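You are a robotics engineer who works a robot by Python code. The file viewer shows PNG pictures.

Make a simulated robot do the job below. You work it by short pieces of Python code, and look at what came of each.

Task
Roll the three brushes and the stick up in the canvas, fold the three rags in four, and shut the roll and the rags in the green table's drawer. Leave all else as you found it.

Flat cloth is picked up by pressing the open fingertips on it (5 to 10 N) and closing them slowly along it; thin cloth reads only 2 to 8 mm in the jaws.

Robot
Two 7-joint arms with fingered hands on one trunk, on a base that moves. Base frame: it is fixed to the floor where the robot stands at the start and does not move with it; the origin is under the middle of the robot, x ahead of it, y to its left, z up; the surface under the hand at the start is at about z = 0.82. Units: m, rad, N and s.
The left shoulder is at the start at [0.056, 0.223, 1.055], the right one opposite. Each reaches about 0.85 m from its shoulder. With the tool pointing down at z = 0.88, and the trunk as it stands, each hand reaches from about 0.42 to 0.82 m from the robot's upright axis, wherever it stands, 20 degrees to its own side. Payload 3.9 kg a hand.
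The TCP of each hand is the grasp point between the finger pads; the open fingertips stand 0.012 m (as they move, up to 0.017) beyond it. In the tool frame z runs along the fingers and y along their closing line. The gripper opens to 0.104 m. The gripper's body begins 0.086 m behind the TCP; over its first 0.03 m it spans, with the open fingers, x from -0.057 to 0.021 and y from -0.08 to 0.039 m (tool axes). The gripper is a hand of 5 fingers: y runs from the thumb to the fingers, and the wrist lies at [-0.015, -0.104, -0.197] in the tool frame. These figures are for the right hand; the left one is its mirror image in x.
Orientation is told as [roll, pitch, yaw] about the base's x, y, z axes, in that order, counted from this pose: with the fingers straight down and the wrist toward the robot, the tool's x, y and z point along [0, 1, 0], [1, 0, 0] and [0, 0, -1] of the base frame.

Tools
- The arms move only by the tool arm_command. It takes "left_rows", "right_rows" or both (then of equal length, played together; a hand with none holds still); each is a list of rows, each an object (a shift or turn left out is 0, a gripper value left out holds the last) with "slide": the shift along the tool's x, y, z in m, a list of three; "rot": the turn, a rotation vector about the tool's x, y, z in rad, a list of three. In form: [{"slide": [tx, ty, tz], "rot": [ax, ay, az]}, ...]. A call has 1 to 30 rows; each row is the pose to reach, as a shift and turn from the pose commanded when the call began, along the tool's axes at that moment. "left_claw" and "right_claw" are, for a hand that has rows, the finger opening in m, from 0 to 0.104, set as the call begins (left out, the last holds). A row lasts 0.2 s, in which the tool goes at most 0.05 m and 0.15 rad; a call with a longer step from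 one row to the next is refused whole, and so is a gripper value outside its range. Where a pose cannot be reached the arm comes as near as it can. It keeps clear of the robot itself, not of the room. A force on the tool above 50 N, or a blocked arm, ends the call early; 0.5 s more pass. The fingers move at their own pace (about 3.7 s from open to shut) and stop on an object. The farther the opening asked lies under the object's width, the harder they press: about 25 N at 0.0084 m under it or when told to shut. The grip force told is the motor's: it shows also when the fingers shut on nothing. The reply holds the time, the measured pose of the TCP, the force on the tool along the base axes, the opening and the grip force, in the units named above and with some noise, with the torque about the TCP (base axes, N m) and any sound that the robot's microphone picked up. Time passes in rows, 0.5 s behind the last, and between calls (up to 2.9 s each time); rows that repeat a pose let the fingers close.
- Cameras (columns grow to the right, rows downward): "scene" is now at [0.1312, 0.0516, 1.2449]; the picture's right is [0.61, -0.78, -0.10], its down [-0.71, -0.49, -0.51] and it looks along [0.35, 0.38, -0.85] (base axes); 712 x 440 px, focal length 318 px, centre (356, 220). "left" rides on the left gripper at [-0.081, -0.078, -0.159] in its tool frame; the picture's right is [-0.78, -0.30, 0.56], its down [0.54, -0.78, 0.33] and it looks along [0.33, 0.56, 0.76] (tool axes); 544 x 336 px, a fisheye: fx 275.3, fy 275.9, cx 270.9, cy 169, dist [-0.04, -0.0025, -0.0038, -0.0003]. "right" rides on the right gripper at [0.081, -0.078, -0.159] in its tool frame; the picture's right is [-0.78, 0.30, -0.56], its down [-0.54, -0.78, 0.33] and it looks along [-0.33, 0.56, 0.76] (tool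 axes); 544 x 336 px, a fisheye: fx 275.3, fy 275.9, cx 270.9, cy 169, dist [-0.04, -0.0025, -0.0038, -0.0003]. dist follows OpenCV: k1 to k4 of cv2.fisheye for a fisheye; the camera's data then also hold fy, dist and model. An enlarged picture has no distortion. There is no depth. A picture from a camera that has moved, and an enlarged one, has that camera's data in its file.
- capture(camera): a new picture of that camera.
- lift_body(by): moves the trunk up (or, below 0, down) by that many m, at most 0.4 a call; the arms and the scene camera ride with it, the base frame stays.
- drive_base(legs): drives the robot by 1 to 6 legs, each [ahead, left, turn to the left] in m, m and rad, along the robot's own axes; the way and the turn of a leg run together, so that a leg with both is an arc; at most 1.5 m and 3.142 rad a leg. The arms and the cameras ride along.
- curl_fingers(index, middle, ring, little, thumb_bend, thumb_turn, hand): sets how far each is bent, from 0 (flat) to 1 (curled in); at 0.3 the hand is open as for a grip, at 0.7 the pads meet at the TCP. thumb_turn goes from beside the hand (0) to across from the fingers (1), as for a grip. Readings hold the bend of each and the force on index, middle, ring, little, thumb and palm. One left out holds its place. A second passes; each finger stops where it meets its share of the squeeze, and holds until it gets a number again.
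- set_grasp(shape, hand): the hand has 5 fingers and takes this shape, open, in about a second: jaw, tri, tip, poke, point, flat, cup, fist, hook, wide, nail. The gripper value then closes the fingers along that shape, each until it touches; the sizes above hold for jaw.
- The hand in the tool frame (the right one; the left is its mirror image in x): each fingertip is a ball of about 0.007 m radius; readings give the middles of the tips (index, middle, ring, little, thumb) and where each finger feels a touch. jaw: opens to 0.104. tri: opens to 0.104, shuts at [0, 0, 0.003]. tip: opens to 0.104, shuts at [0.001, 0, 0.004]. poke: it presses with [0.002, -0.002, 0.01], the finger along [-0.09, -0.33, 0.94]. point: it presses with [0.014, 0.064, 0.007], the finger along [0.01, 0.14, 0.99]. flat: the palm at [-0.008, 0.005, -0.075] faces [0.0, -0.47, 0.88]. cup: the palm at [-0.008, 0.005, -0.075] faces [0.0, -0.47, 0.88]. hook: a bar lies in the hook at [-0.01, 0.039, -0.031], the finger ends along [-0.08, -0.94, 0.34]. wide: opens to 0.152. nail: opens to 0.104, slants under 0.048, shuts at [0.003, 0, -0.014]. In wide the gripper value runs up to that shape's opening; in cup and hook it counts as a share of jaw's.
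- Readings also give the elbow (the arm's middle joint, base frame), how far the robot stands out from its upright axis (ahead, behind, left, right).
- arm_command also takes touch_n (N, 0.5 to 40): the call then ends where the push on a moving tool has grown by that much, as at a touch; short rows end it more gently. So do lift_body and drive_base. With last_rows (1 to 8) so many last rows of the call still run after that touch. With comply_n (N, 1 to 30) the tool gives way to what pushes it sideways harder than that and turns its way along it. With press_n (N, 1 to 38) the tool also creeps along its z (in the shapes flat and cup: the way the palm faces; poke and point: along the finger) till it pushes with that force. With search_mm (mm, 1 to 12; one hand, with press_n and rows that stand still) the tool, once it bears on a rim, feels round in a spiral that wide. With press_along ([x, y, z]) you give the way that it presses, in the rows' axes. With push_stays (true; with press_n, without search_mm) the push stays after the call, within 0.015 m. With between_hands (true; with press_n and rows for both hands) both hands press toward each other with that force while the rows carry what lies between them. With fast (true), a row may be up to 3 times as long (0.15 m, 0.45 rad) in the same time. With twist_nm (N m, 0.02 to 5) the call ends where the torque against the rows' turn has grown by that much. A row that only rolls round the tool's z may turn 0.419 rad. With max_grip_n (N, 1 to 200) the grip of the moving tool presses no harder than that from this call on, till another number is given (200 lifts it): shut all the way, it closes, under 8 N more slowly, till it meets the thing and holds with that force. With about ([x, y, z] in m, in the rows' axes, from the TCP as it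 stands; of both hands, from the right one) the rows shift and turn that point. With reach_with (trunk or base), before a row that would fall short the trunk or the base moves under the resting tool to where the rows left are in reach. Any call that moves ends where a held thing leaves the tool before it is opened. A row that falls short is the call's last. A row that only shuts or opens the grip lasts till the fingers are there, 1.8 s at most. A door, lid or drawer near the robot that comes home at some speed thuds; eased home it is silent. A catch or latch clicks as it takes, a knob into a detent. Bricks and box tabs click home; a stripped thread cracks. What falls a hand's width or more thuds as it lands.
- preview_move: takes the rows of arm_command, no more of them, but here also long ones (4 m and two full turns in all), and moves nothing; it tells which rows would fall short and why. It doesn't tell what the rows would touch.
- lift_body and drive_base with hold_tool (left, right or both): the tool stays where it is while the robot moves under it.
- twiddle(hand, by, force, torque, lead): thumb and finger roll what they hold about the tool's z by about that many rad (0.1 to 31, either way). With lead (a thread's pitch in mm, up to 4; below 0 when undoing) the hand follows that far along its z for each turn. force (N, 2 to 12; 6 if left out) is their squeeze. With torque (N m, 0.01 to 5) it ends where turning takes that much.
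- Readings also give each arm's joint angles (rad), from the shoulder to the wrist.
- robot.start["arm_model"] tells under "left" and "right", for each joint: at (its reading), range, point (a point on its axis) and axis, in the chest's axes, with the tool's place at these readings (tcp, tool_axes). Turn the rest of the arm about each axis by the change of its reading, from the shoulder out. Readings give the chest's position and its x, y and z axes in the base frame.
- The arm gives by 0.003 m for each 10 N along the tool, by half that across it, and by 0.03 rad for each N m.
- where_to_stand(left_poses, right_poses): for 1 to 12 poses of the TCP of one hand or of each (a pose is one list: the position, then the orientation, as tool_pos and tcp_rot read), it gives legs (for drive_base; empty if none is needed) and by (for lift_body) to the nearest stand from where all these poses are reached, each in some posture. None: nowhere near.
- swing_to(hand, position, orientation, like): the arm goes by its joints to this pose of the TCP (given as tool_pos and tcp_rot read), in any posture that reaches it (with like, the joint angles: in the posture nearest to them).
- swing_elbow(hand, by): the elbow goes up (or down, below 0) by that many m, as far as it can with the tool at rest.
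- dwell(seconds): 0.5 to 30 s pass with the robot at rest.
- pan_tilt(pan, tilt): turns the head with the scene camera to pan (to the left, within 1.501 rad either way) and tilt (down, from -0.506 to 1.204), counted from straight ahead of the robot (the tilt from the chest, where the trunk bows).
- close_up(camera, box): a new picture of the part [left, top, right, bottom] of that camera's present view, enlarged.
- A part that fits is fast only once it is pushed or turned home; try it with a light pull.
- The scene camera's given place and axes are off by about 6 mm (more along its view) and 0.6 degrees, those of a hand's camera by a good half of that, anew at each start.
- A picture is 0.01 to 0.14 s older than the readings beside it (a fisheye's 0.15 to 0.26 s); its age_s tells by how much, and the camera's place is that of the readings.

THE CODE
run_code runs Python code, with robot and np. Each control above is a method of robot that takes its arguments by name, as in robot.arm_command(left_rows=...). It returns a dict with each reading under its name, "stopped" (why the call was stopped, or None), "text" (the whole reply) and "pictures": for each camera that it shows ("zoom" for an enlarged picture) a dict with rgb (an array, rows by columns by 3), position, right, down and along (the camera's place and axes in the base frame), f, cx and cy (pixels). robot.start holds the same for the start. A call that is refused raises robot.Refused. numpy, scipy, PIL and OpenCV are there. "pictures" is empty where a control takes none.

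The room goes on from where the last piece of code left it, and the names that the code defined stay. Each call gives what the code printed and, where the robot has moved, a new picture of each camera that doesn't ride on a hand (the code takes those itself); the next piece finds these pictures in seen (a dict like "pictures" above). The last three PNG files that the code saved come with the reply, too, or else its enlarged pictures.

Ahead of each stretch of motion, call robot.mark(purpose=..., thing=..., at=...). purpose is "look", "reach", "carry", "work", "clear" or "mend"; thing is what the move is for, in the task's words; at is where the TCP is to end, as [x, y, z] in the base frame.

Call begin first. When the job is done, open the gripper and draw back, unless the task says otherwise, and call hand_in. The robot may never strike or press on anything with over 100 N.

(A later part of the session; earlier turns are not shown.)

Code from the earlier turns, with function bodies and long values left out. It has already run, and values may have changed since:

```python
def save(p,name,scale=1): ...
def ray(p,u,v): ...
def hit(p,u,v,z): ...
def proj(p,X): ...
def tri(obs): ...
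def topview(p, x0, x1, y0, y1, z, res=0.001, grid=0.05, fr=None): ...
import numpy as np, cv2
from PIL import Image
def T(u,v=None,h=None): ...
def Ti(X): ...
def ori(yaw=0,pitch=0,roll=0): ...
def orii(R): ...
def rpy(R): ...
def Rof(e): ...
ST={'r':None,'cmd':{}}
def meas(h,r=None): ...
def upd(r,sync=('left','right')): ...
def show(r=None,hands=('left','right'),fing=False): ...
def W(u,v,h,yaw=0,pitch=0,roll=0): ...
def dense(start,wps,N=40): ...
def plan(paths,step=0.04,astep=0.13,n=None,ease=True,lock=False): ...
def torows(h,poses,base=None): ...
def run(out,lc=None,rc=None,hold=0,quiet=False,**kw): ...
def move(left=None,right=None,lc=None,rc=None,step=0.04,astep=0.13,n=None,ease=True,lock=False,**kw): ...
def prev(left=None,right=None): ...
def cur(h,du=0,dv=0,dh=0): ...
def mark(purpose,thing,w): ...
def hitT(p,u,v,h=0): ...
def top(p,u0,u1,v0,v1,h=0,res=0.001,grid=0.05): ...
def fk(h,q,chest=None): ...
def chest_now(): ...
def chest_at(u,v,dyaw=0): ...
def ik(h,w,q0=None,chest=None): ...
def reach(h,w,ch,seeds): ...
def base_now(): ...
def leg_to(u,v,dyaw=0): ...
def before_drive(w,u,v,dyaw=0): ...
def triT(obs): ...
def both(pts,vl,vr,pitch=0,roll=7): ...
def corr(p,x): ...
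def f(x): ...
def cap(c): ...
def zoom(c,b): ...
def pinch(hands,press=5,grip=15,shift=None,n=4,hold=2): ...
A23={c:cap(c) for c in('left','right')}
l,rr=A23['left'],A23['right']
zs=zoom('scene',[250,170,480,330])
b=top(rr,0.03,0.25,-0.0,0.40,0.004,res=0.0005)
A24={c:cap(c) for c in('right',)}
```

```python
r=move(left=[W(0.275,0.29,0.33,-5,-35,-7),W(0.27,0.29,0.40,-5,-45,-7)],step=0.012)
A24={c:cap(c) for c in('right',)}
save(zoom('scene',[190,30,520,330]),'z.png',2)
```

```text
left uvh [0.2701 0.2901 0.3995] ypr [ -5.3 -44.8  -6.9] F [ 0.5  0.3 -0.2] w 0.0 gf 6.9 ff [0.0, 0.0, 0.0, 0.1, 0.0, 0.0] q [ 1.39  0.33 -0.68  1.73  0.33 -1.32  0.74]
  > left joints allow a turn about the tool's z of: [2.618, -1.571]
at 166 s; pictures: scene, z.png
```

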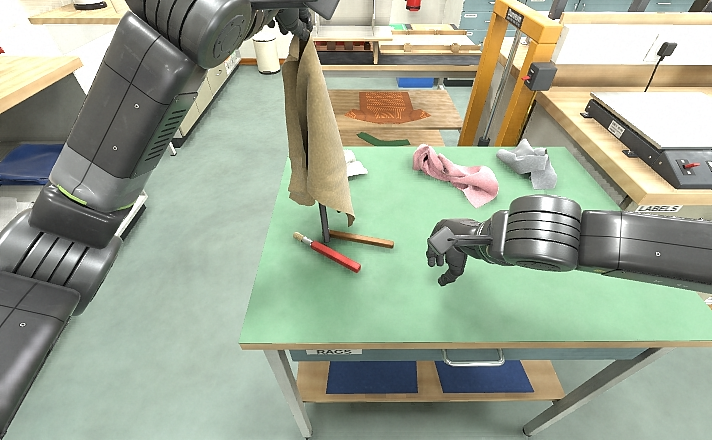

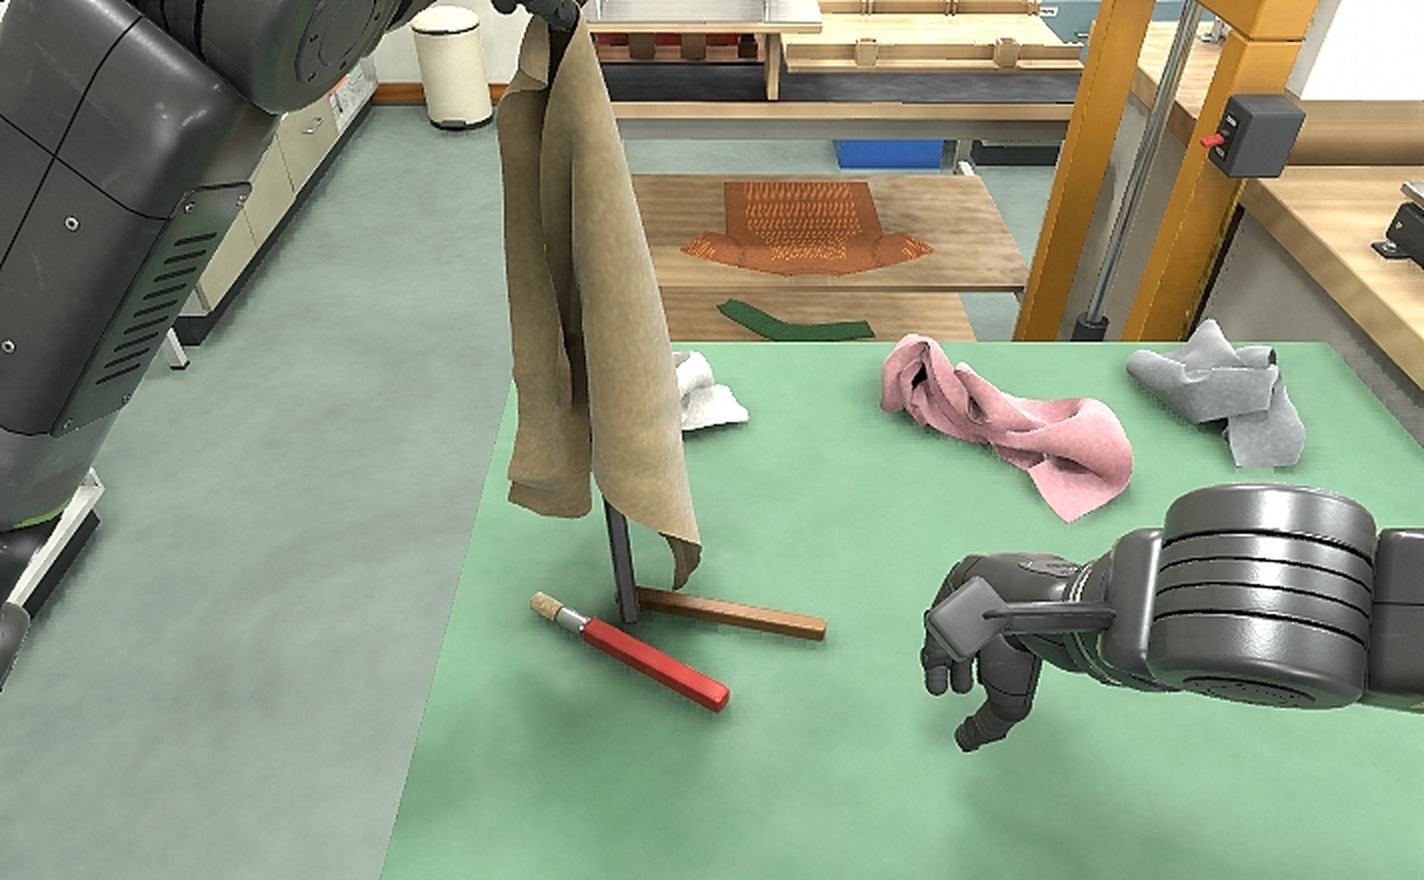

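```python
save(zoom('scene',[270,120,400,260]),'z.png',2)
A25={c:cap(c) for c in('left','right')}
save(A25['left'],'left.png',2); save(A25['right'],'right.png',1)
```

```text
at 171 s; pictures: z.png, left.png, right.png
```

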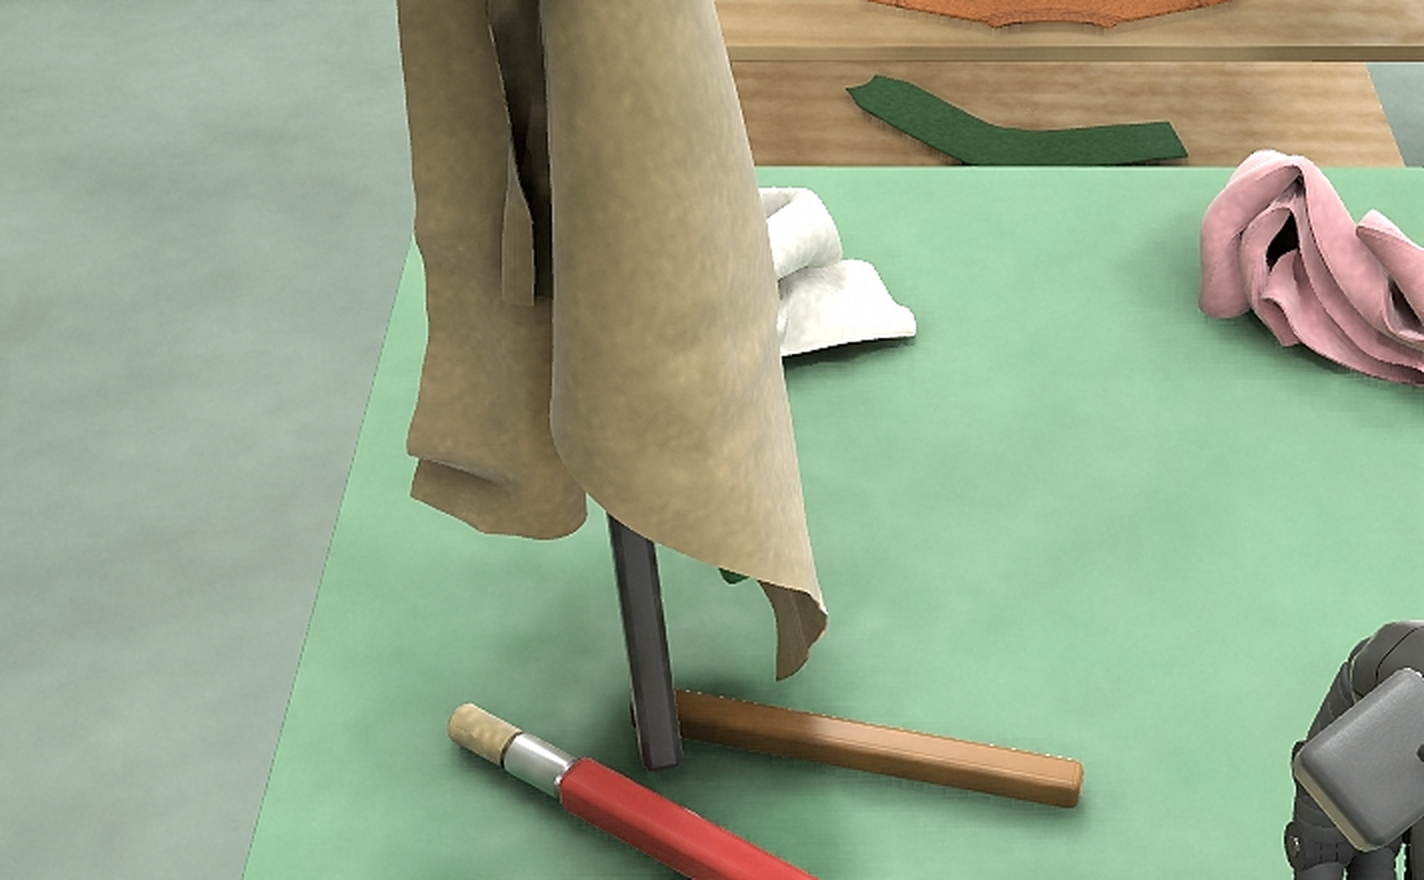

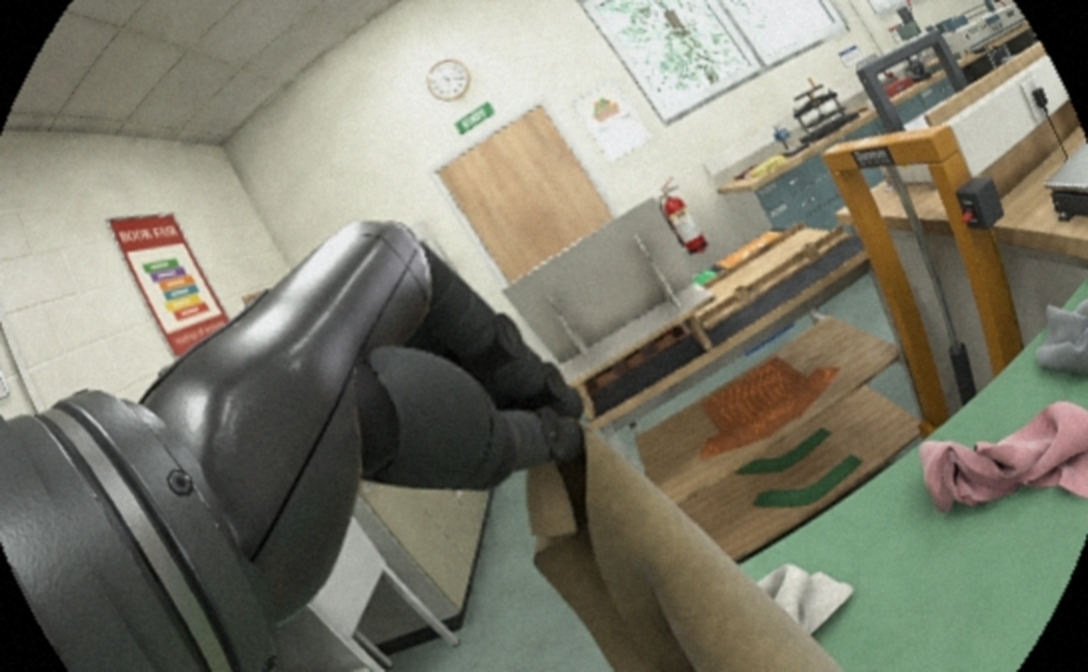

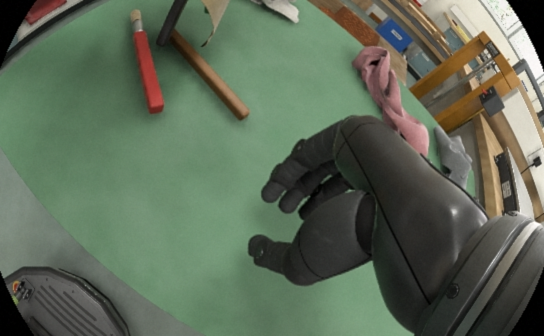

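```python
mark('mend','lay the two brushes down out of the canvas',W(0.30,0.03,0.24))
r=move(left=[W(0.31,0.20,0.36,-15,-40,-7),W(0.32,0.10,0.30,-25,-30,-7),W(0.31,0.03,0.24,-35,-20,-7)],right=[W(0.08,-0.16,0.07,20,0,7)],step=0.014)
A26={c:cap(c) for c in('right',)}
save(zoom('scene',[270,110,530,300]),'z.png',2)
```

```text
left uvh [0.3119 0.0348 0.2457] ypr [-34.1 -20.9  -6.9] F [ 0.1 -0.  -0.1] w 0.0 gf 7.4 ff [0.1, 0.0, 0.0, 0.0, 0.1, 0.1] q [ 1.7  -0.16 -1.3   0.68  1.24 -0.77  0.32]
right uvh [ 0.0819 -0.1441  0.0705] ypr [19.3  0.3  7. ] F [-0.3  0.  -0.7] w 0.0247 gf 0.1 ff [0.0, 0.0, 0.0, 0.0, 0.1, 0.0] q [ 1.75  1.46 -1.82  1.91 -1.57  0.78 -3.  ]
  > right hand out of reach, approached as far as the arm can: row 23 (row 23: joint 7 at its end (1 is at the shoulder); short by 0.011 m and 0.017 rad)
  > left joints allow a turn about the tool's z of: [0.349, -0.698]
  > right joints allow a turn about the tool's z of: [6.109, 0.0]
at 178 s; pictures: scene, z.png
```

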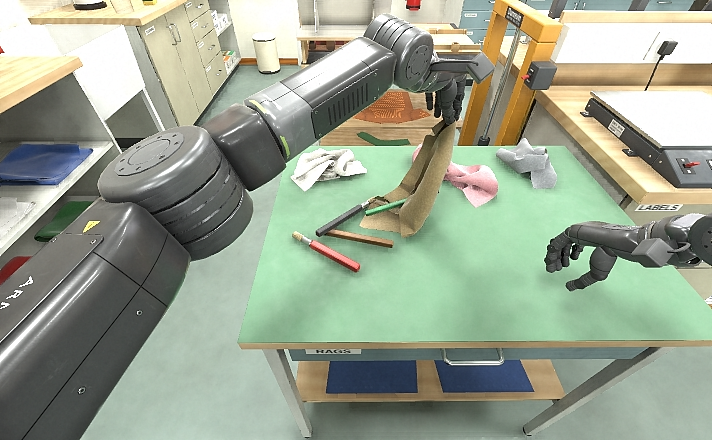

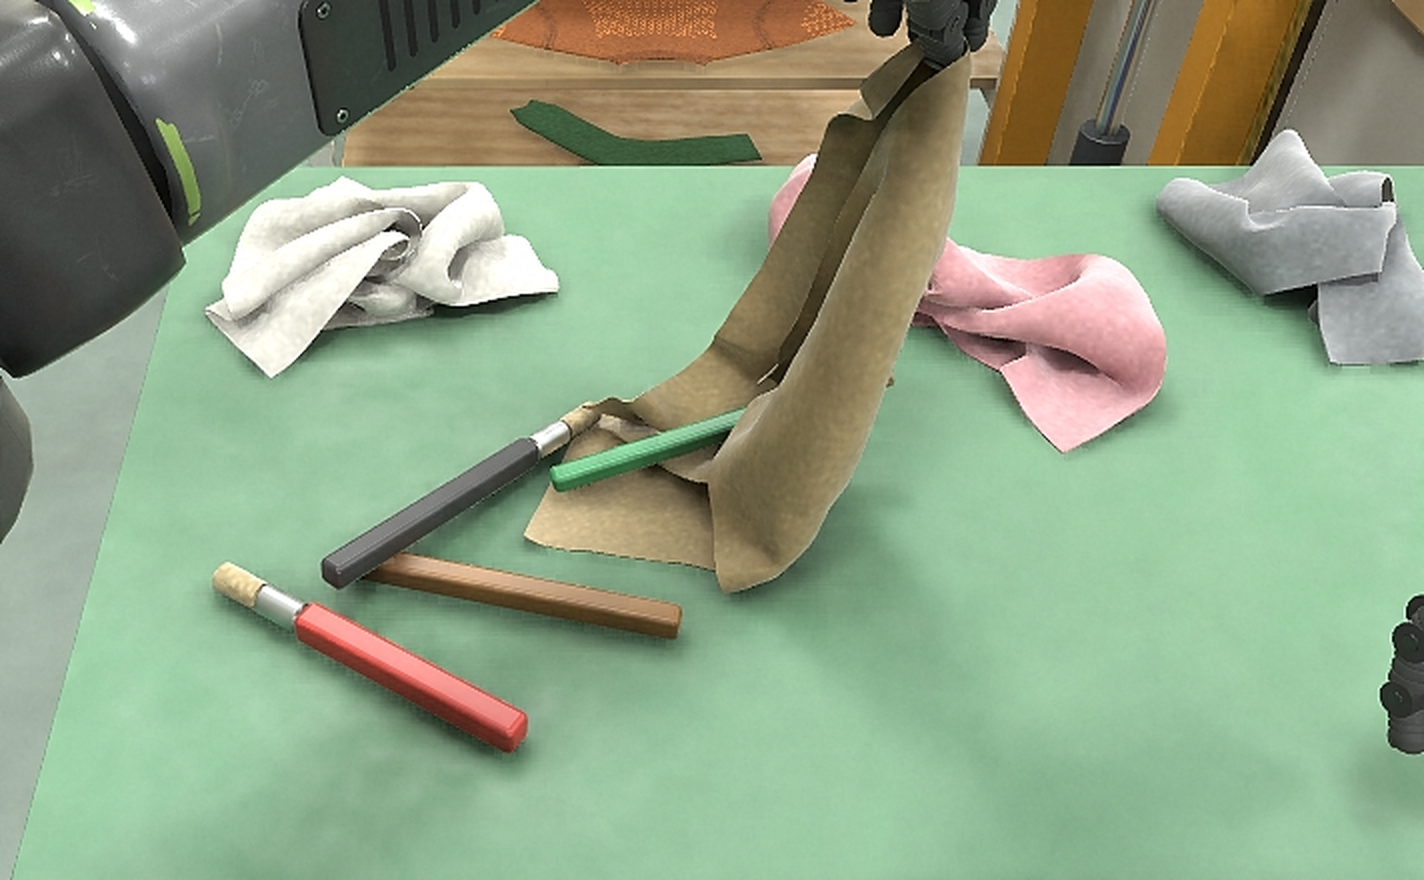

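```python
zs=zoom('scene',[355,170,450,235]); save(zs,'z.png',2)
A26['left']=cap('left'); save(A26['left'],'left.png',1)
print(Ti(ST['r']['right_elbow']),Ti(ST['r']['left_elbow']))
```

```text
[-0.2826 -0.3253  0.311 ] [-0.019   0.3713  0.333 ]
at 182 s; pictures: z.png, left.png
```

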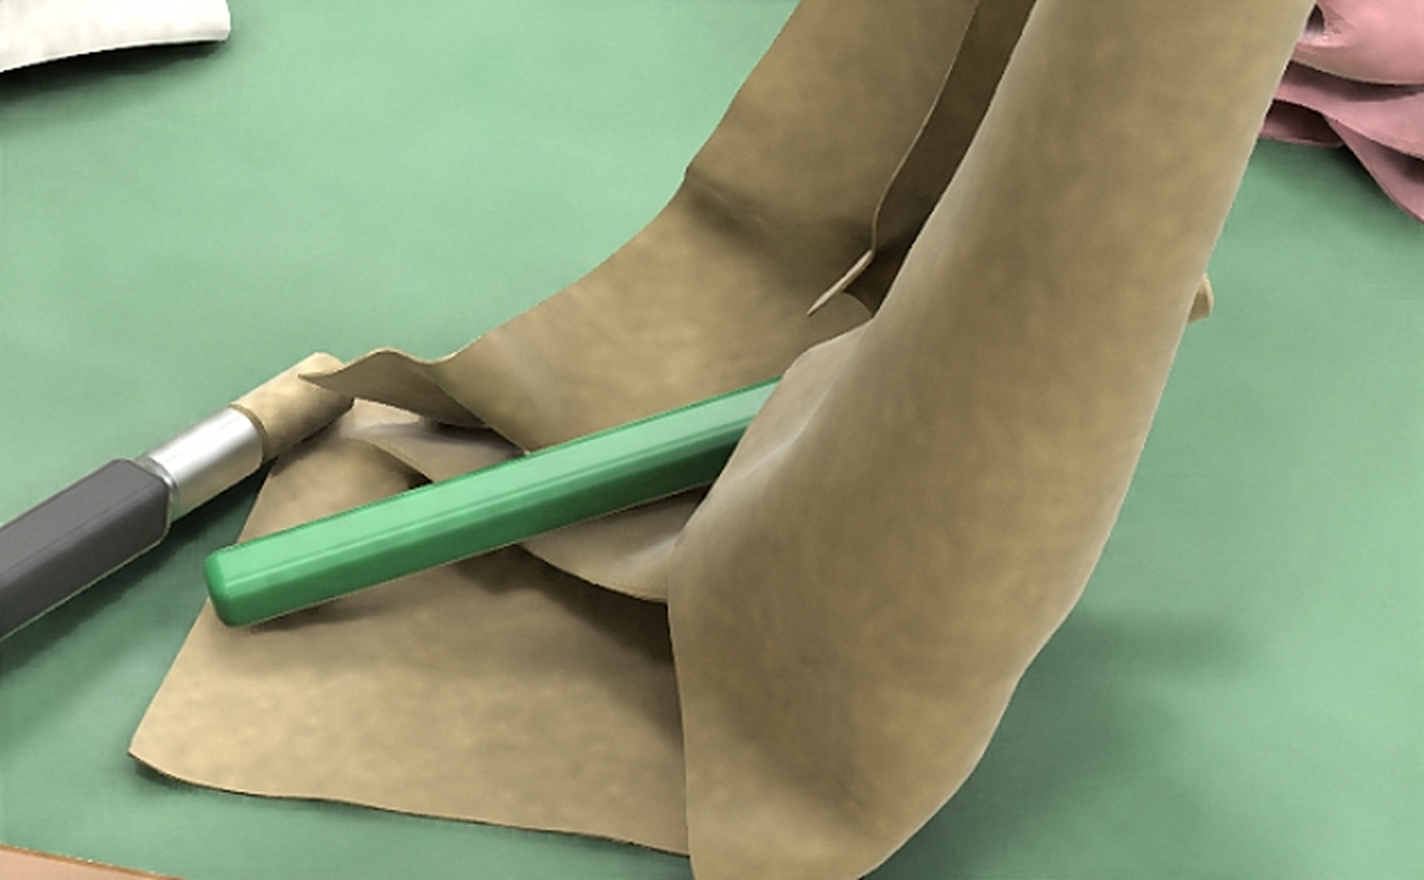

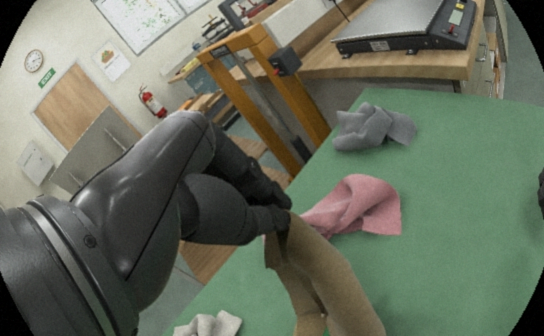

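```python
for px,hh in(((222,588),0.008),((775,410),0.012),((775,410),0.025),((1205,300),0.015),((1205,300),0.04),((320,375),0.008),((150,490),0.01)):
    print(px,hh,hitT(zs,px[0]/2,px[1]/2,hh))
mark('mend','green brush, caught in the canvas',W(0.30,0.17,0.06))
upd(robot.swing_elbow(hand='right',by=-0.16),sync=('right',)); show(hands=['right']); print(Ti(ST['r']['right_elbow']))
prev(right=[W(0.15,0.05,0.07,20,0,5),W(0.24,0.16,0.06,20,0,3),W(0.29,0.175,0.05,20,0,3),W(0.29,0.175,0.015,20,0,3),W(0.25,0.27,0.02,20,0,3)])
```

```text
(222, 588) 0.008 [0.3063 0.1824 0.008 ]
(775, 410) 0.012 [0.3503 0.0811 0.012 ]
(775, 410) 0.025 [0.3349 0.0846 0.025 ]
(1205, 300) 0.015 [ 0.379 -0.002  0.015]
(1205, 300) 0.04 [0.3479 0.0088 0.04  ]
(320, 375) 0.008 [0.3641 0.1628 0.008 ]
(150, 490) 0.01 [0.3297 0.1946 0.01  ]
right uvh [ 0.0818 -0.1443  0.0706] ypr [19.3  0.2  7. ] F [-0.2 -0.2 -0.2] w 0.0247 gf 0.1 ff [0.0, 0.0, 0.0, 0.1, 0.0, 0.0] q [ 1.04  1.45 -1.05  1.91 -1.63  0.87 -3.  ]
  > right hand out of reach, approached as far as the arm can: row 1
[-0.2855 -0.3248  0.286 ]
every row is in reach
right fingertips at the last pose, as now bent (base frame): [[0.566, 0.669, 0.835], [0.574, 0.654, 0.834], [0.582, 0.64, 0.838], [0.592, 0.627, 0.849], [0.534, 0.646, 0.836]]
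at 185 s; pictures: scene
```

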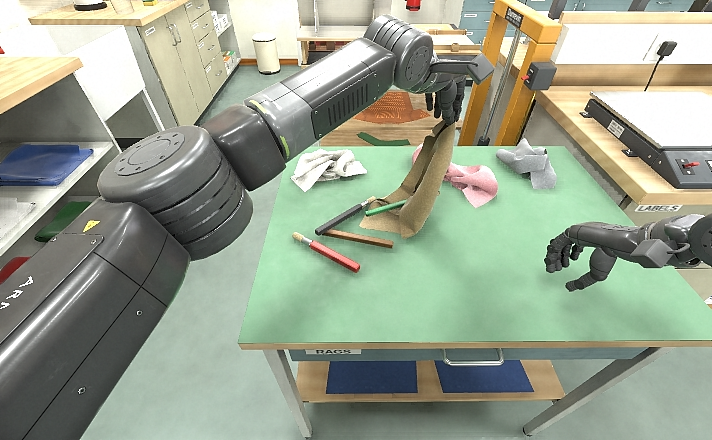

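```python
seedN=np.array([0.9,0.5,-0.7,1.8,0.8,-1.5,0.5])
wr=W(0.05,-0.27,0.20,15,-20,0)
q,e=ik('right',wr,seedN); print(q,e,Ti(fk('right',q)[2]))
q2,e=ik('right',W(0.05,-0.2,0.20,10,-20,0)); print(q2,e)
# joint-space path check
for s in np.linspace(0,1,9):
    qq=q2+(q-q2)*s; p,R,pts=fk('right',qq); print(round(s,2),Ti(p),orii(R),Ti(p+R@np.array([0.081,-0.078,-0.159])),Ti(pts[3]))
```

```text
[ 0.4261  0.7441  0.7295  1.9068  1.1521 -1.7486 -0.3606] 4.8422214947823726e-05 [[-0.3382  0.0628  0.3096]
 [-0.3384 -0.0067  0.3093]
 [-0.3136 -0.073   0.2411]
 [-0.2449 -0.2375  0.0955]
 [-0.1947 -0.2772  0.171 ]
 [-0.106  -0.3274  0.3496]
 [-0.0615 -0.3154  0.3196]]
[ 1.1959  1.8554 -1.064   2.1668 -1.687   0.5895 -2.8379] 2.5787905868104655e-05
0.0 [ 0.05 -0.2   0.2 ] [ 10. -20.   0.] [-0.0898 -0.1424  0.3228] [-0.4021 -0.3261  0.3492]
0.12 [ 0.0927 -0.0907  0.3198] [ -8.7 -30.   46.5] [-0.0663 -0.1266  0.4264] [-0.3597 -0.3331  0.3362]
0.25 [ 0.0976 -0.058   0.4629] [-24.  -18.8  95.1] [-0.0569 -0.1704  0.5008] [-0.3214 -0.3344  0.3152]
0.38 [ 0.0913 -0.1172  0.5714] [-21.1   1.1 137.9] [-0.0426 -0.2442  0.5092] [-0.2887 -0.3304  0.2873]
0.5 [ 0.0962 -0.2312  0.5949] [  -2.9   13.6 -176.3] [-0.0216 -0.2959  0.4539] [-0.263  -0.3212  0.2537]
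0.62 [ 0.1129 -0.3327  0.5241] [  18.2    9.3 -128.5] [-0.0083 -0.2946  0.3765] [-0.2453 -0.3072  0.2159]
0.75 [ 0.1229 -0.3693  0.3981] [ 27.6  -5.7 -84.8] [-0.017  -0.2555  0.3245] [-0.2363 -0.2885  0.1757]
0.88 [ 0.1048 -0.3362  0.277 ] [ 23.8 -18.2 -41.8] [-0.0485 -0.2219  0.3138] [-0.2361 -0.2652  0.1349]
1.0 [ 0.05 -0.27  0.2 ] [ 15. -20.   0.] [-0.0942 -0.2248  0.3228] [-0.2449 -0.2375  0.0955]
at 185 s; pictures: none, as the robot has not moved
```

```python
mark('mend','canvas to the free middle of the table',W(0.09,-0.08,0.03))
upd(robot.drive_base(legs=[leg_to(-0.375,-0.10)],hold_tool='both')); show(); print(base_now())
if not ST['r']['stopped']:
    r=move(left=[W(0.21,-0.03,0.17,-25,-10,-7),W(0.09,-0.09,0.03,-25,0,-7)],right=[W(0.07,-0.31,0.09,0,0,7)],step=0.02)
A27={c:cap(c) for c in('left','right')}
save(A27['left'],'left.png',2)
```

```text
left uvh [0.3119 0.0389 0.2456] ypr [-34.3 -21.   -7. ] F [-0.  -0.1 -0.1] w 0.0 gf 6.8 ff [0.0, 0.1, 0.0, 0.0, 0.0, 0.0] q [ 1.57  0.61 -1.15  1.2   1.55 -0.89 -0.07]
right uvh [ 0.0813 -0.1399  0.0708] ypr [19.1  0.3  6.9] F [-0.1 -0.2 -0.3] w 0.0247 gf 0.0 ff [0.0, 0.1, 0.0, 0.0, 0.1, 0.0] q [ 1.18  0.6  -1.19  2.07 -2.35  1.4  -2.11]
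[-0.3741 -0.0989  0.003 ]
left uvh [ 0.0897 -0.0913  0.03  ] ypr [-24.9   0.1  -7.1] F [ 0.6 -0.3  0.2] w 0.0 gf 7.0 ff [0.1, 0.0, 0.0, 0.1, 0.0, 0.0] q [ 1.32  0.56 -1.47  1.95  0.8  -1.15  1.08]
right uvh [ 0.0699 -0.3108  0.09  ] ypr [-0.2  0.1  7.3] F [-0.5  0.2 -0.5] w 0.0247 gf 0.0 ff [0.0, 0.0, 0.0, 0.0, 0.1, 0.1] q [ 1.11  1.08 -1.04  2.25 -2.26  1.35 -2.  ]
  > left joints allow a turn about the tool's z of: [3.491, -2.269]
  > right joints allow a turn about the tool's z of: [5.411, -0.698]
at 196 s; pictures: scene, left.png
```

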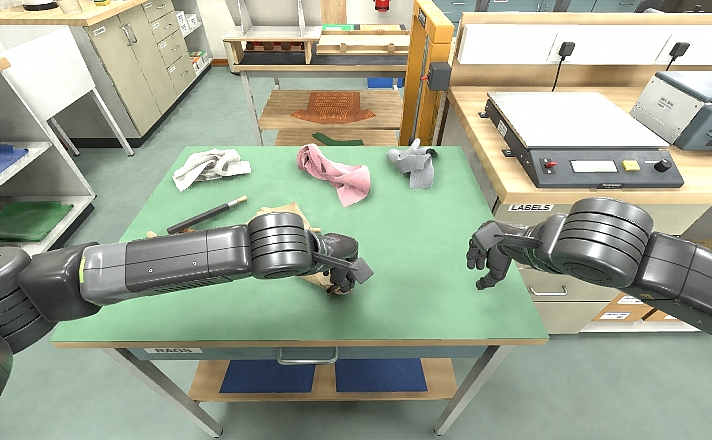

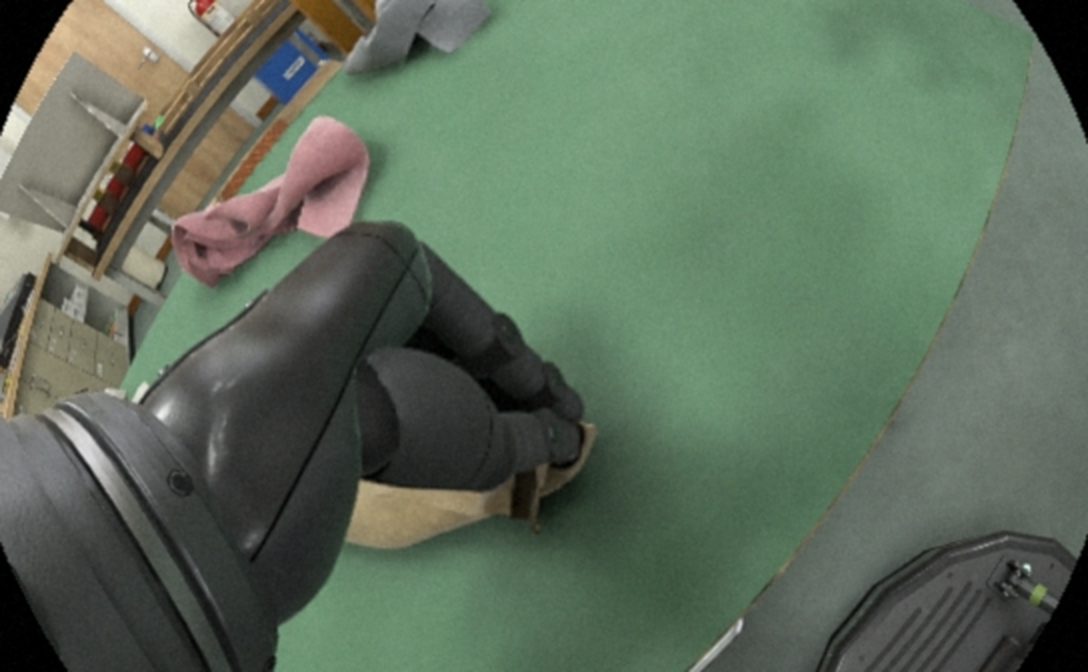

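```python
mark('mend','green brush, caught in the canvas',W(0.22,0.2,0.10))
r=move(left=[cur('left',0,0,0.0)],lc=0.035,n=1,hold=2,quiet=True)
r=move(left=[W(0.09,-0.08,0.09,-22,0,-7),W(0.22,0.22,0.11,-5,0,-5)],step=0.04)
A28={c:cap(c) for c in('left','right')}
save(A28['left'],'left.png',2)
zs=zoom('scene',[140,150,400,310]); save(zs,'z.png',2)
```

```text
left uvh [0.22   0.2209 0.1109] ypr [-5.3  0.1 -4.8] F [-0.1  0.1  0.1] w 0.0351 gf 0.0 ff [0.0, 0.0, 0.0, 0.1, 0.0, 0.0] q [ 1.47  1.02 -1.33  1.54  1.26 -1.04  0.5 ]
  > left joints allow a turn about the tool's z of: [1.571, -2.443]
at 201 s; pictures: scene, left.png, z.png
```

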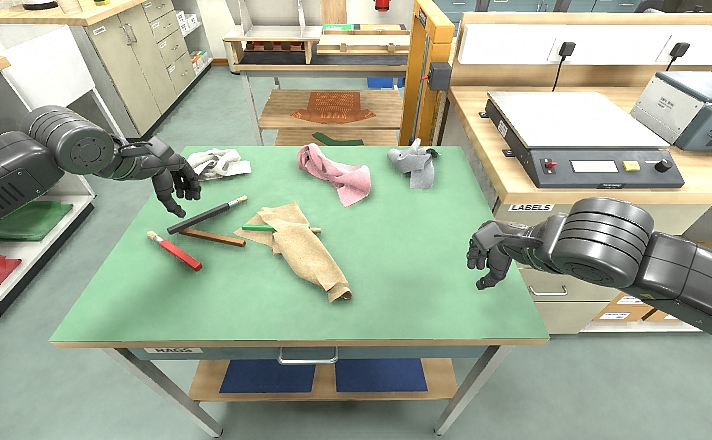

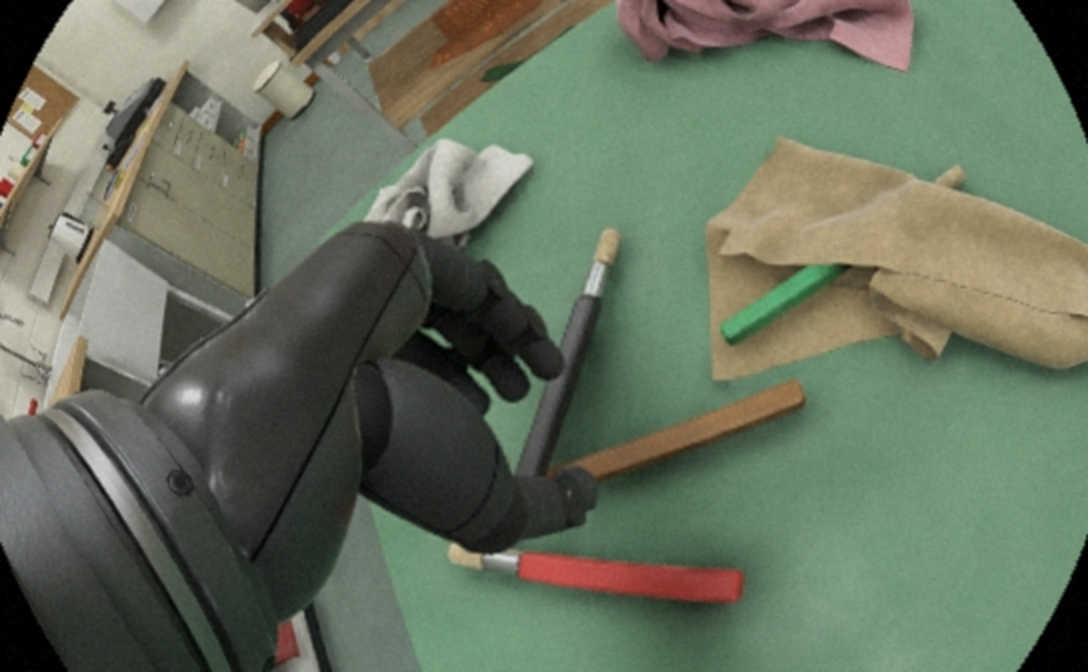

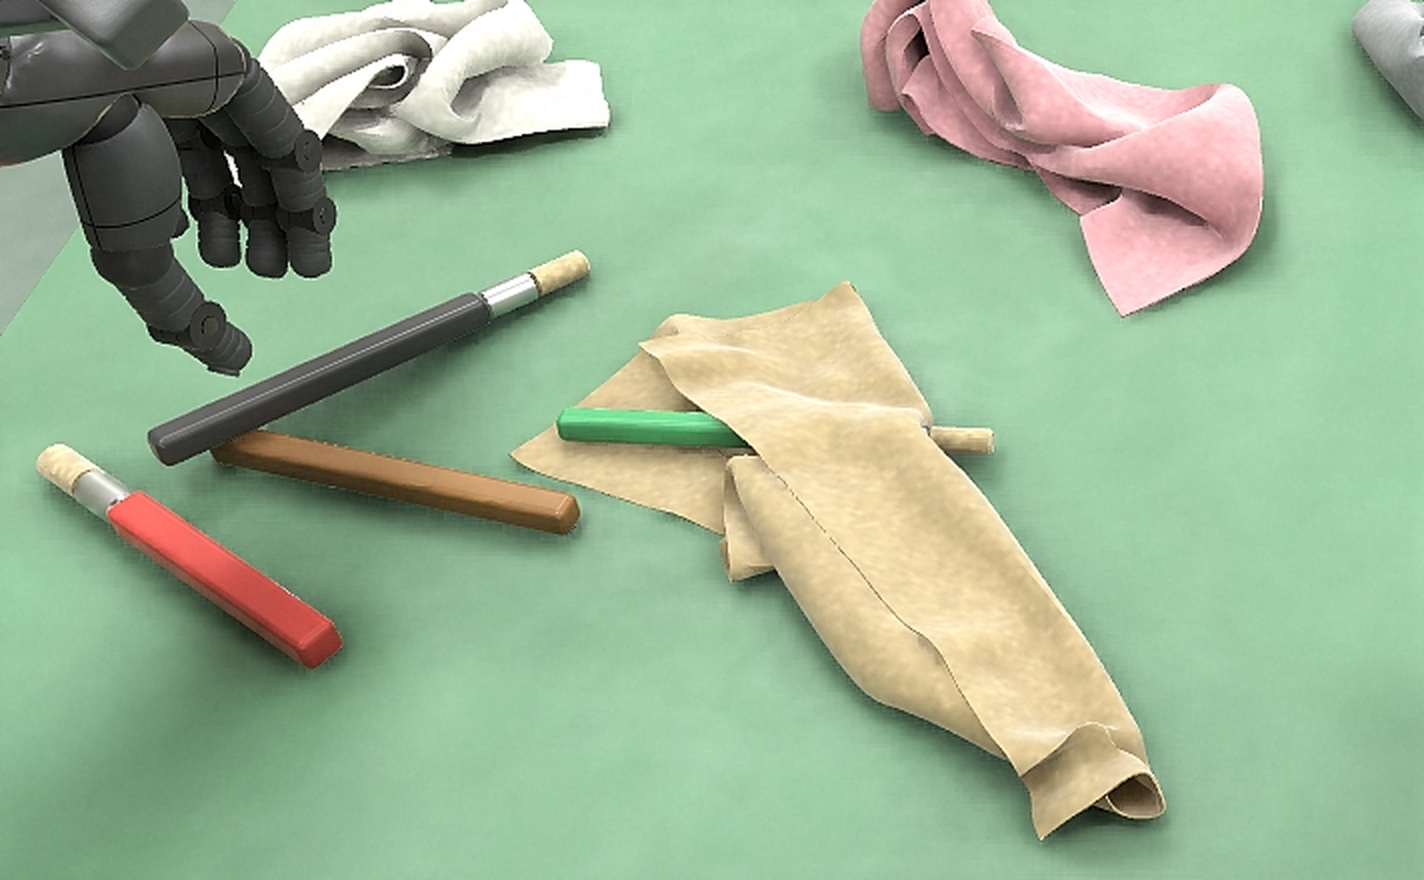

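```python
l=A28['left']
for n,(a_,b_) in dict(gend=((728,333),(563,425)),gtip=((958,174),(992,440)),innerR=((714,379),(511,457)),innerL=((720,254),(639,343)),tailR=((932,359),(731,580)),stickR=((800,394),(571,513)),blacktip=((609,233),(586,262)),redend=((740,585),(324,643)),redtip=((452,553),(48,460))).items():
    print(n,triT([(l,a_[0]/2,a_[1]/2),(zs,b_[0]/2,b_[1]/2)]),hitT(l,a_[0]/2,a_[1]/2,0.007))
a=top(l,0.08,0.42,-0.1,0.36,0.008,res=0.0006); Image.fromarray(a).save('a.png')
```

```text
gend (array([0.2613, 0.1433, 0.006 ]), [0.0016, 0.0016]) [0.2621 0.1423 0.007 ]
gtip (array([ 0.2499, -0.0334,  0.0085]), [0.0001, 0.0001]) [ 0.2505 -0.0345  0.007 ]
innerR (array([0.2474, 0.1629, 0.0001]), [0.0007, 0.0007]) [0.2452 0.1624 0.007 ]
innerL (array([0.2999, 0.1197, 0.0153]), [0.0002, 0.0002]) [0.3054 0.1182 0.007 ]
tailR (array([0.182 , 0.0611, 0.0014]), [0.0008, 0.0008]) [0.1816 0.0626 0.007 ]
stickR (array([0.2119, 0.1296, 0.0046]), [0.0003, 0.0003]) [0.211  0.1301 0.007 ]
blacktip (array([ 0.3753,  0.1641, -0.0027]), [0.0005, 0.0005]) [0.3674 0.1638 0.007 ]
redend (array([0.1469, 0.2031, 0.0057]), [0.0004, 0.0004]) [0.1467 0.2032 0.007 ]
redtip (array([0.2429, 0.3499, 0.0011]), [0.001, 0.001]) [0.2405 0.347  0.007 ]
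at 201 s; pictures: a.png
```

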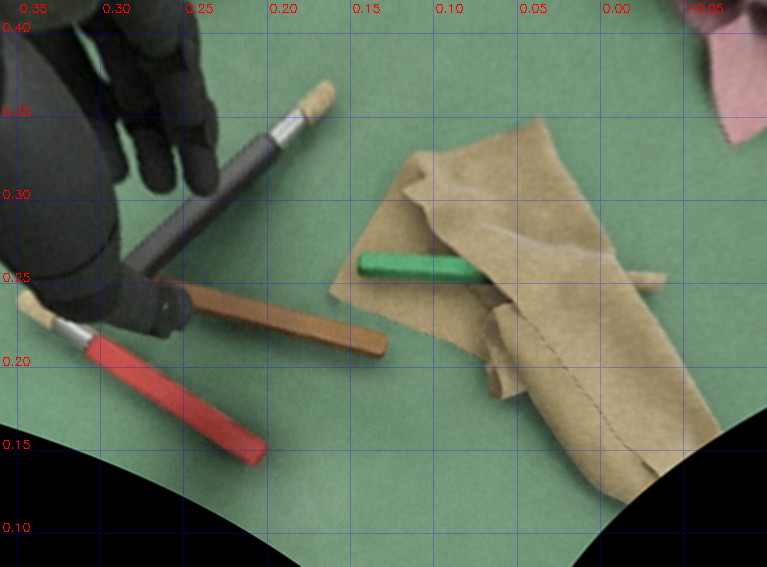

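```python
wl=W(0.2605,0.106,0.0142,-8,0,-3); wr=W(0.185,-0.03,0.022,30,0,7)
mark('mend','green brush, caught in the canvas',wl)
r=move(left=[W(0.255,0.125,0.055,-8,0,-3),W(0.2605,0.106,0.03,-8,0,-3),wl],right=[W(0.165,-0.07,0.07,26,0,7),wr],lc=0.028,step=0.025)
if not r['stopped']:
    r=move(right=[cur('right')],n=1,hold=3,press_n=3)
    r=move(left=[cur('left')],lc=0,max_grip_n=12,n=1,hold=4)
    d=np.array([0.065,0.998])
    r=move(left=[W(0.2605+0.05*d[0],0.106+0.05*d[1],0.019,-8,0,-3),W(0.2605+0.10*d[0],0.106+0.10*d[1],0.04,-8,0,-3)],step=0.01)
    show(hands=['right'])
A29={c:cap(c) for c in('left','right')}
save(A29['left'],'left.png',2)
```

```text
left uvh [0.2614 0.1058 0.0141] ypr [-8.  -0.1 -3.1] F [ 0.1 -0.   0.5] w 0.0268 gf 0.1 ff [0.0, 0.1, 0.0, 0.0, 0.0, 0.0] q [ 1.35  0.7  -1.41  1.39  1.   -0.93  0.69]
right uvh [ 0.1846 -0.029   0.0208] ypr [30.   0.1  6.6] F [-0.7  0.2  0.3] w 0.0247 gf 0.0 ff [0.0, 0.1, 0.0, 0.0, 0.0, 0.0] q [ 1.23  0.22 -1.26  1.4  -2.29  1.1  -2.48]
  > left joints allow a turn about the tool's z of: [1.396, -1.92]
  > right joints allow a turn about the tool's z of: [1.745, -0.349]
right uvh [ 0.1836 -0.029   0.0156] ypr [30.   0.1  6.6] F [-0.2  0.2 -0.3] w 0.0247 gf 0.0 ff [0.1, 0.1, 0.1, 0.0, 0.0, 0.0] q [ 1.22  0.22 -1.27  1.4  -2.3   1.09 -2.48]
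  > right joints allow a turn about the tool's z of: [1.745, -0.349]
left uvh [0.2614 0.1056 0.0143] ypr [-8.  -0.1 -3.1] F [-0.1 -0.2  0.4] w 0.0026 gf 12.3 ff [7.3, 2.9, 2.0, 0.0, 12.8, 0.0] q [ 1.35  0.7  -1.41  1.39  1.01 -0.93  0.69]
  > left_touch: [[-0.0055, 0.0061, 0.0038], [0.011, 0.0036, 0.0038], [0.0275, 0.0019, 0.0001], -, [-0.0001, -0.0064, 0.0033]]
  > left joints allow a turn about the tool's z of: [1.396, -1.92]
left uvh [0.2668 0.2056 0.0403] ypr [-8.  -0.1 -3.1] F [ 0.3 -0.6  0.3] w 0.0026 gf 12.4 ff [7.7, 3.1, 1.9, 0.0, 12.9, 0.0] q [ 1.38  0.85 -1.37  1.31  1.22 -0.9   0.39]
  > left_touch: [[-0.0058, 0.0073, 0.0048], [0.0095, 0.0038, 0.0039], [0.0268, 0.0021, 0.0007], -, [-0.0005, -0.005, 0.0044]]
  > left joints allow a turn about the tool's z of: [1.047, -1.92]
right uvh [ 0.1837 -0.0291  0.0158] ypr [30.   0.1  6.6] F [-0.   0.4 -0.2] w 0.0247 gf 0.1 ff [0.1, 0.0, 0.0, 0.1, 0.0, 0.0] q [ 1.22  0.22 -1.27  1.4  -2.3   1.09 -2.48]
  > left_touch: [[-0.0058, 0.0073, 0.0048], [0.0095, 0.0038, 0.0039], [0.0268, 0.0021, 0.0007], -, [-0.0005, -0.005, 0.0044]]
  > left joints allow a turn about the tool's z of: [1.047, -1.92]
at 213 s; pictures: scene, left.png
```

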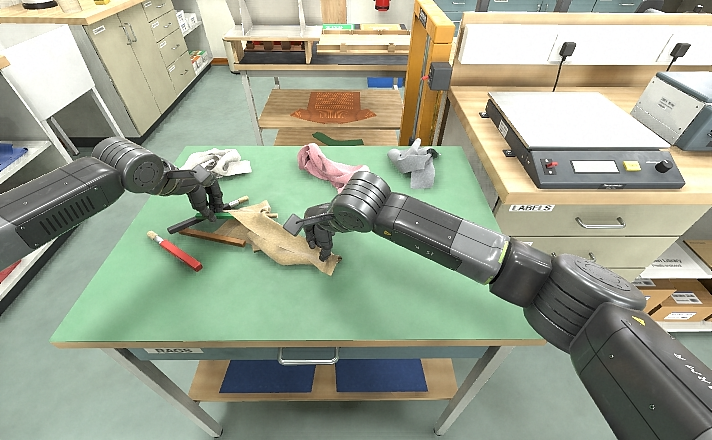

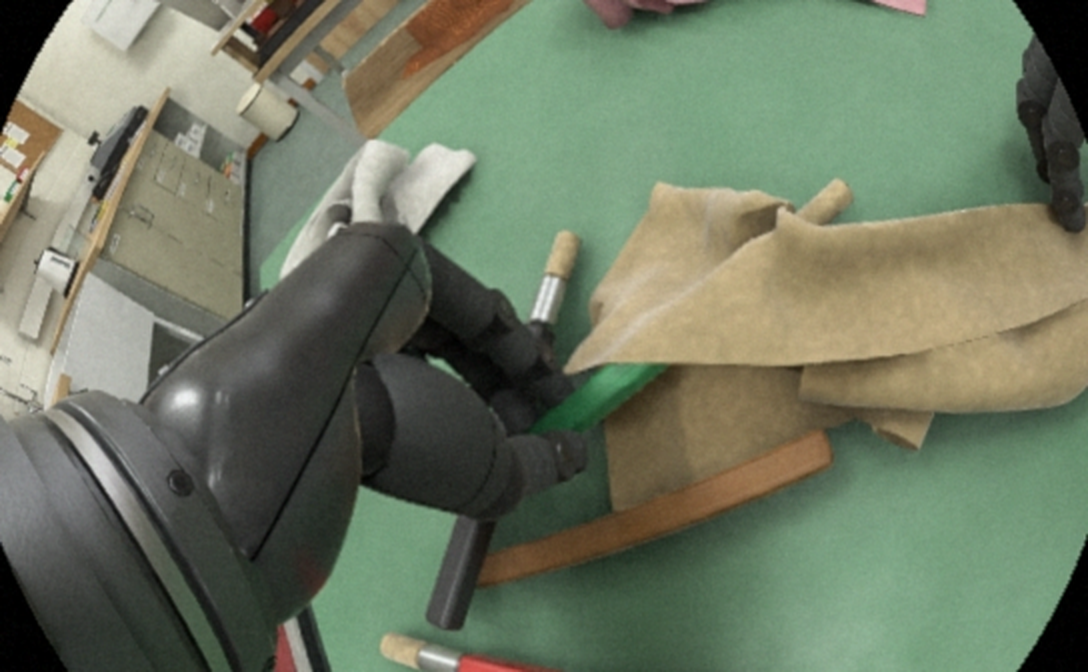

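```python
r=move(right=[cur('right',-0.004,0.002,-0.002)],n=1,hold=3,press_n=9)
r=move(left=[W(0.288,0.222,0.052,-22,0,-3),W(0.315,0.27,0.056,-28,0,-3)],step=0.007,astep=0.08)
show(hands=['right'])
A29={c:cap(c) for c in('left','right')}
save(A29['left'],'left.png',2)
```

```text
right uvh [ 0.1805 -0.0267  0.0127] ypr [30.  -0.1  6.6] F [ 0.7 -2.5 11.3] w 0.0234 gf 0.1 ff [0.0, 1.9, 0.0, 0.0, 0.0, 0.0] q [ 1.22  0.21 -1.27  1.4  -2.31  1.09 -2.47]
  > left_touch: [[-0.0058, 0.0071, 0.0048], [0.0105, 0.0046, 0.0044], [0.0267, 0.0014, -0.0003], -, [-0.0003, -0.0065, 0.0041]]
  > right_touch: [-, [-0.0148, 0.0157, 0.0105], -, -, -]
  > right joints allow a turn about the tool's z of: [1.745, -0.349]
left uvh [0.3144 0.2697 0.0556] ypr [-27.7   0.1  -3.1] F [ 0.1 -0.   0.1] w 0.0023 gf 11.9 ff [8.2, 3.0, 1.4, 0.0, 12.8, 0.0] q [ 1.44  0.61 -1.18  0.56  1.67 -1.06 -0.66]
  > left_touch: [[-0.0068, 0.0067, 0.0055], [0.0102, 0.0036, 0.0041], [0.0268, 0.0025, -0.0015], -, [-0.0012, -0.0055, 0.0037]]
  > right_touch: [-, [-0.0152, 0.0178, 0.0118], -, -, -]
  > left joints allow a turn about the tool's z of: [0.0, -1.745]
right uvh [ 0.1803 -0.0261  0.013 ] ypr [30.  -0.3  6.5] F [-0.6 -1.4 10.9] w 0.0247 gf 0.0 ff [0.0, 6.0, 0.1, 0.1, 0.1, 0.0] q [ 1.22  0.22 -1.27  1.41 -2.31  1.09 -2.47]
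  > left_touch: [[-0.0068, 0.0067, 0.0055], [0.0102, 0.0036, 0.0041], [0.0268, 0.0025, -0.0015], -, [-0.0012, -0.0055, 0.0037]]
  > right_touch: [-, [-0.0152, 0.0178, 0.0118], -, -, -]
  > left joints allow a turn about the tool's z of: [0.0, -1.745]
at 221 s; pictures: scene, left.png
```

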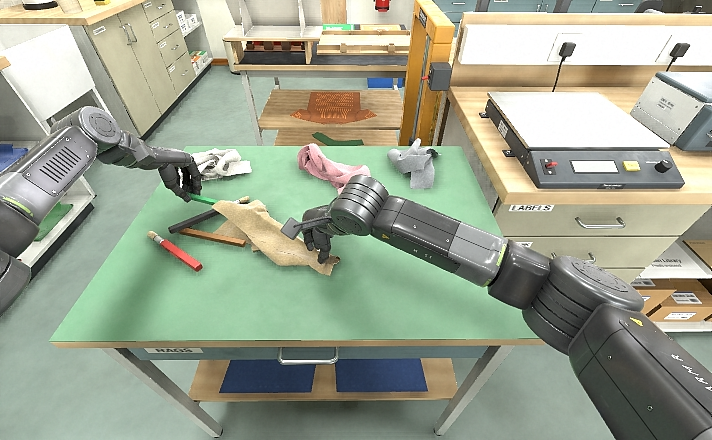

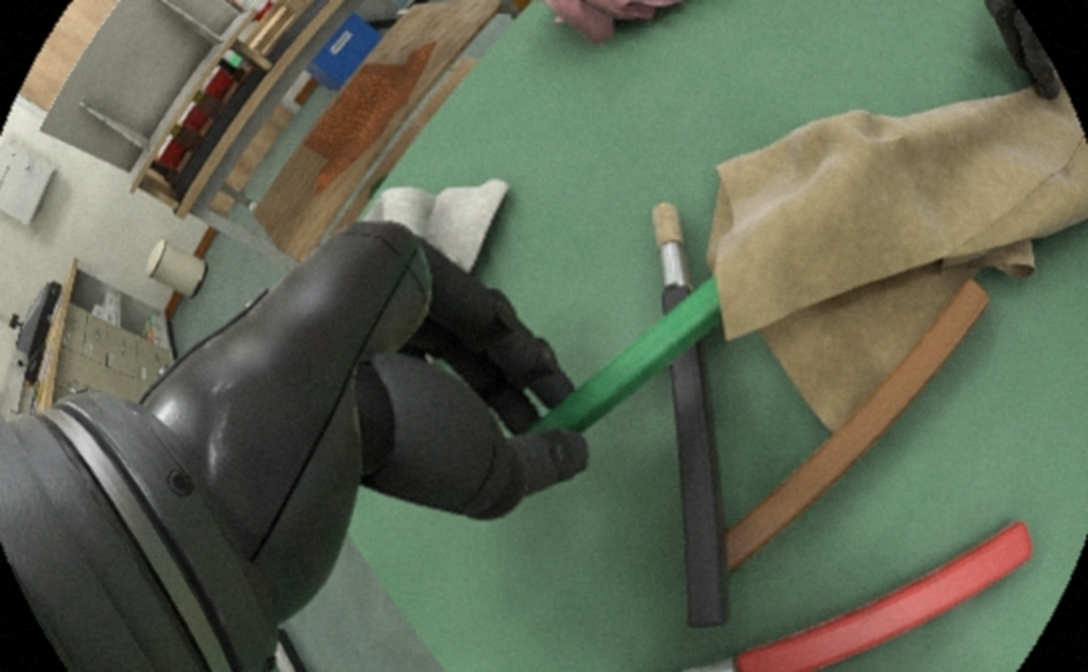

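```python
wl=W(0.194,0.339,0.0135,-40,0,-3)
mark('mend','green brush, beside the red one',wl)
r=move(left=[W(0.30,0.33,0.06,-25,-8,-3),W(0.26,0.385,0.06,-28,-5,-3),W(0.196,0.342,0.04,-40,0,-3)],step=0.015)
A30=cap('left'); save(A30,'left.png',2)
a=top(A30,0.05,0.42,0.05,0.42,0.008,res=0.0006); Image.fromarray(a).save('a.png')
```

```text
left uvh [0.1964 0.3427 0.0405] ypr [-40.   -0.2  -2.8] F [ 0.2  0.1 -0.1] w 0.0023 gf 11.8 ff [8.3, 3.0, 1.6, 0.0, 12.7, 0.0] q [ 1.24  1.04 -1.11  1.05  1.84 -1.12 -0.84]
  > left_touch: [[-0.0069, 0.0071, 0.0054], [0.0099, 0.0034, 0.0046], [0.027, 0.0021, -0.0002], -, [-0.0014, -0.0059, 0.0048]]
  > right_touch: [-, [-0.0151, 0.0149, 0.0098], -, -, -]
  > left joints allow a turn about the tool's z of: [0.524, -2.967]
at 225 s; pictures: scene, left.png, a.png
```

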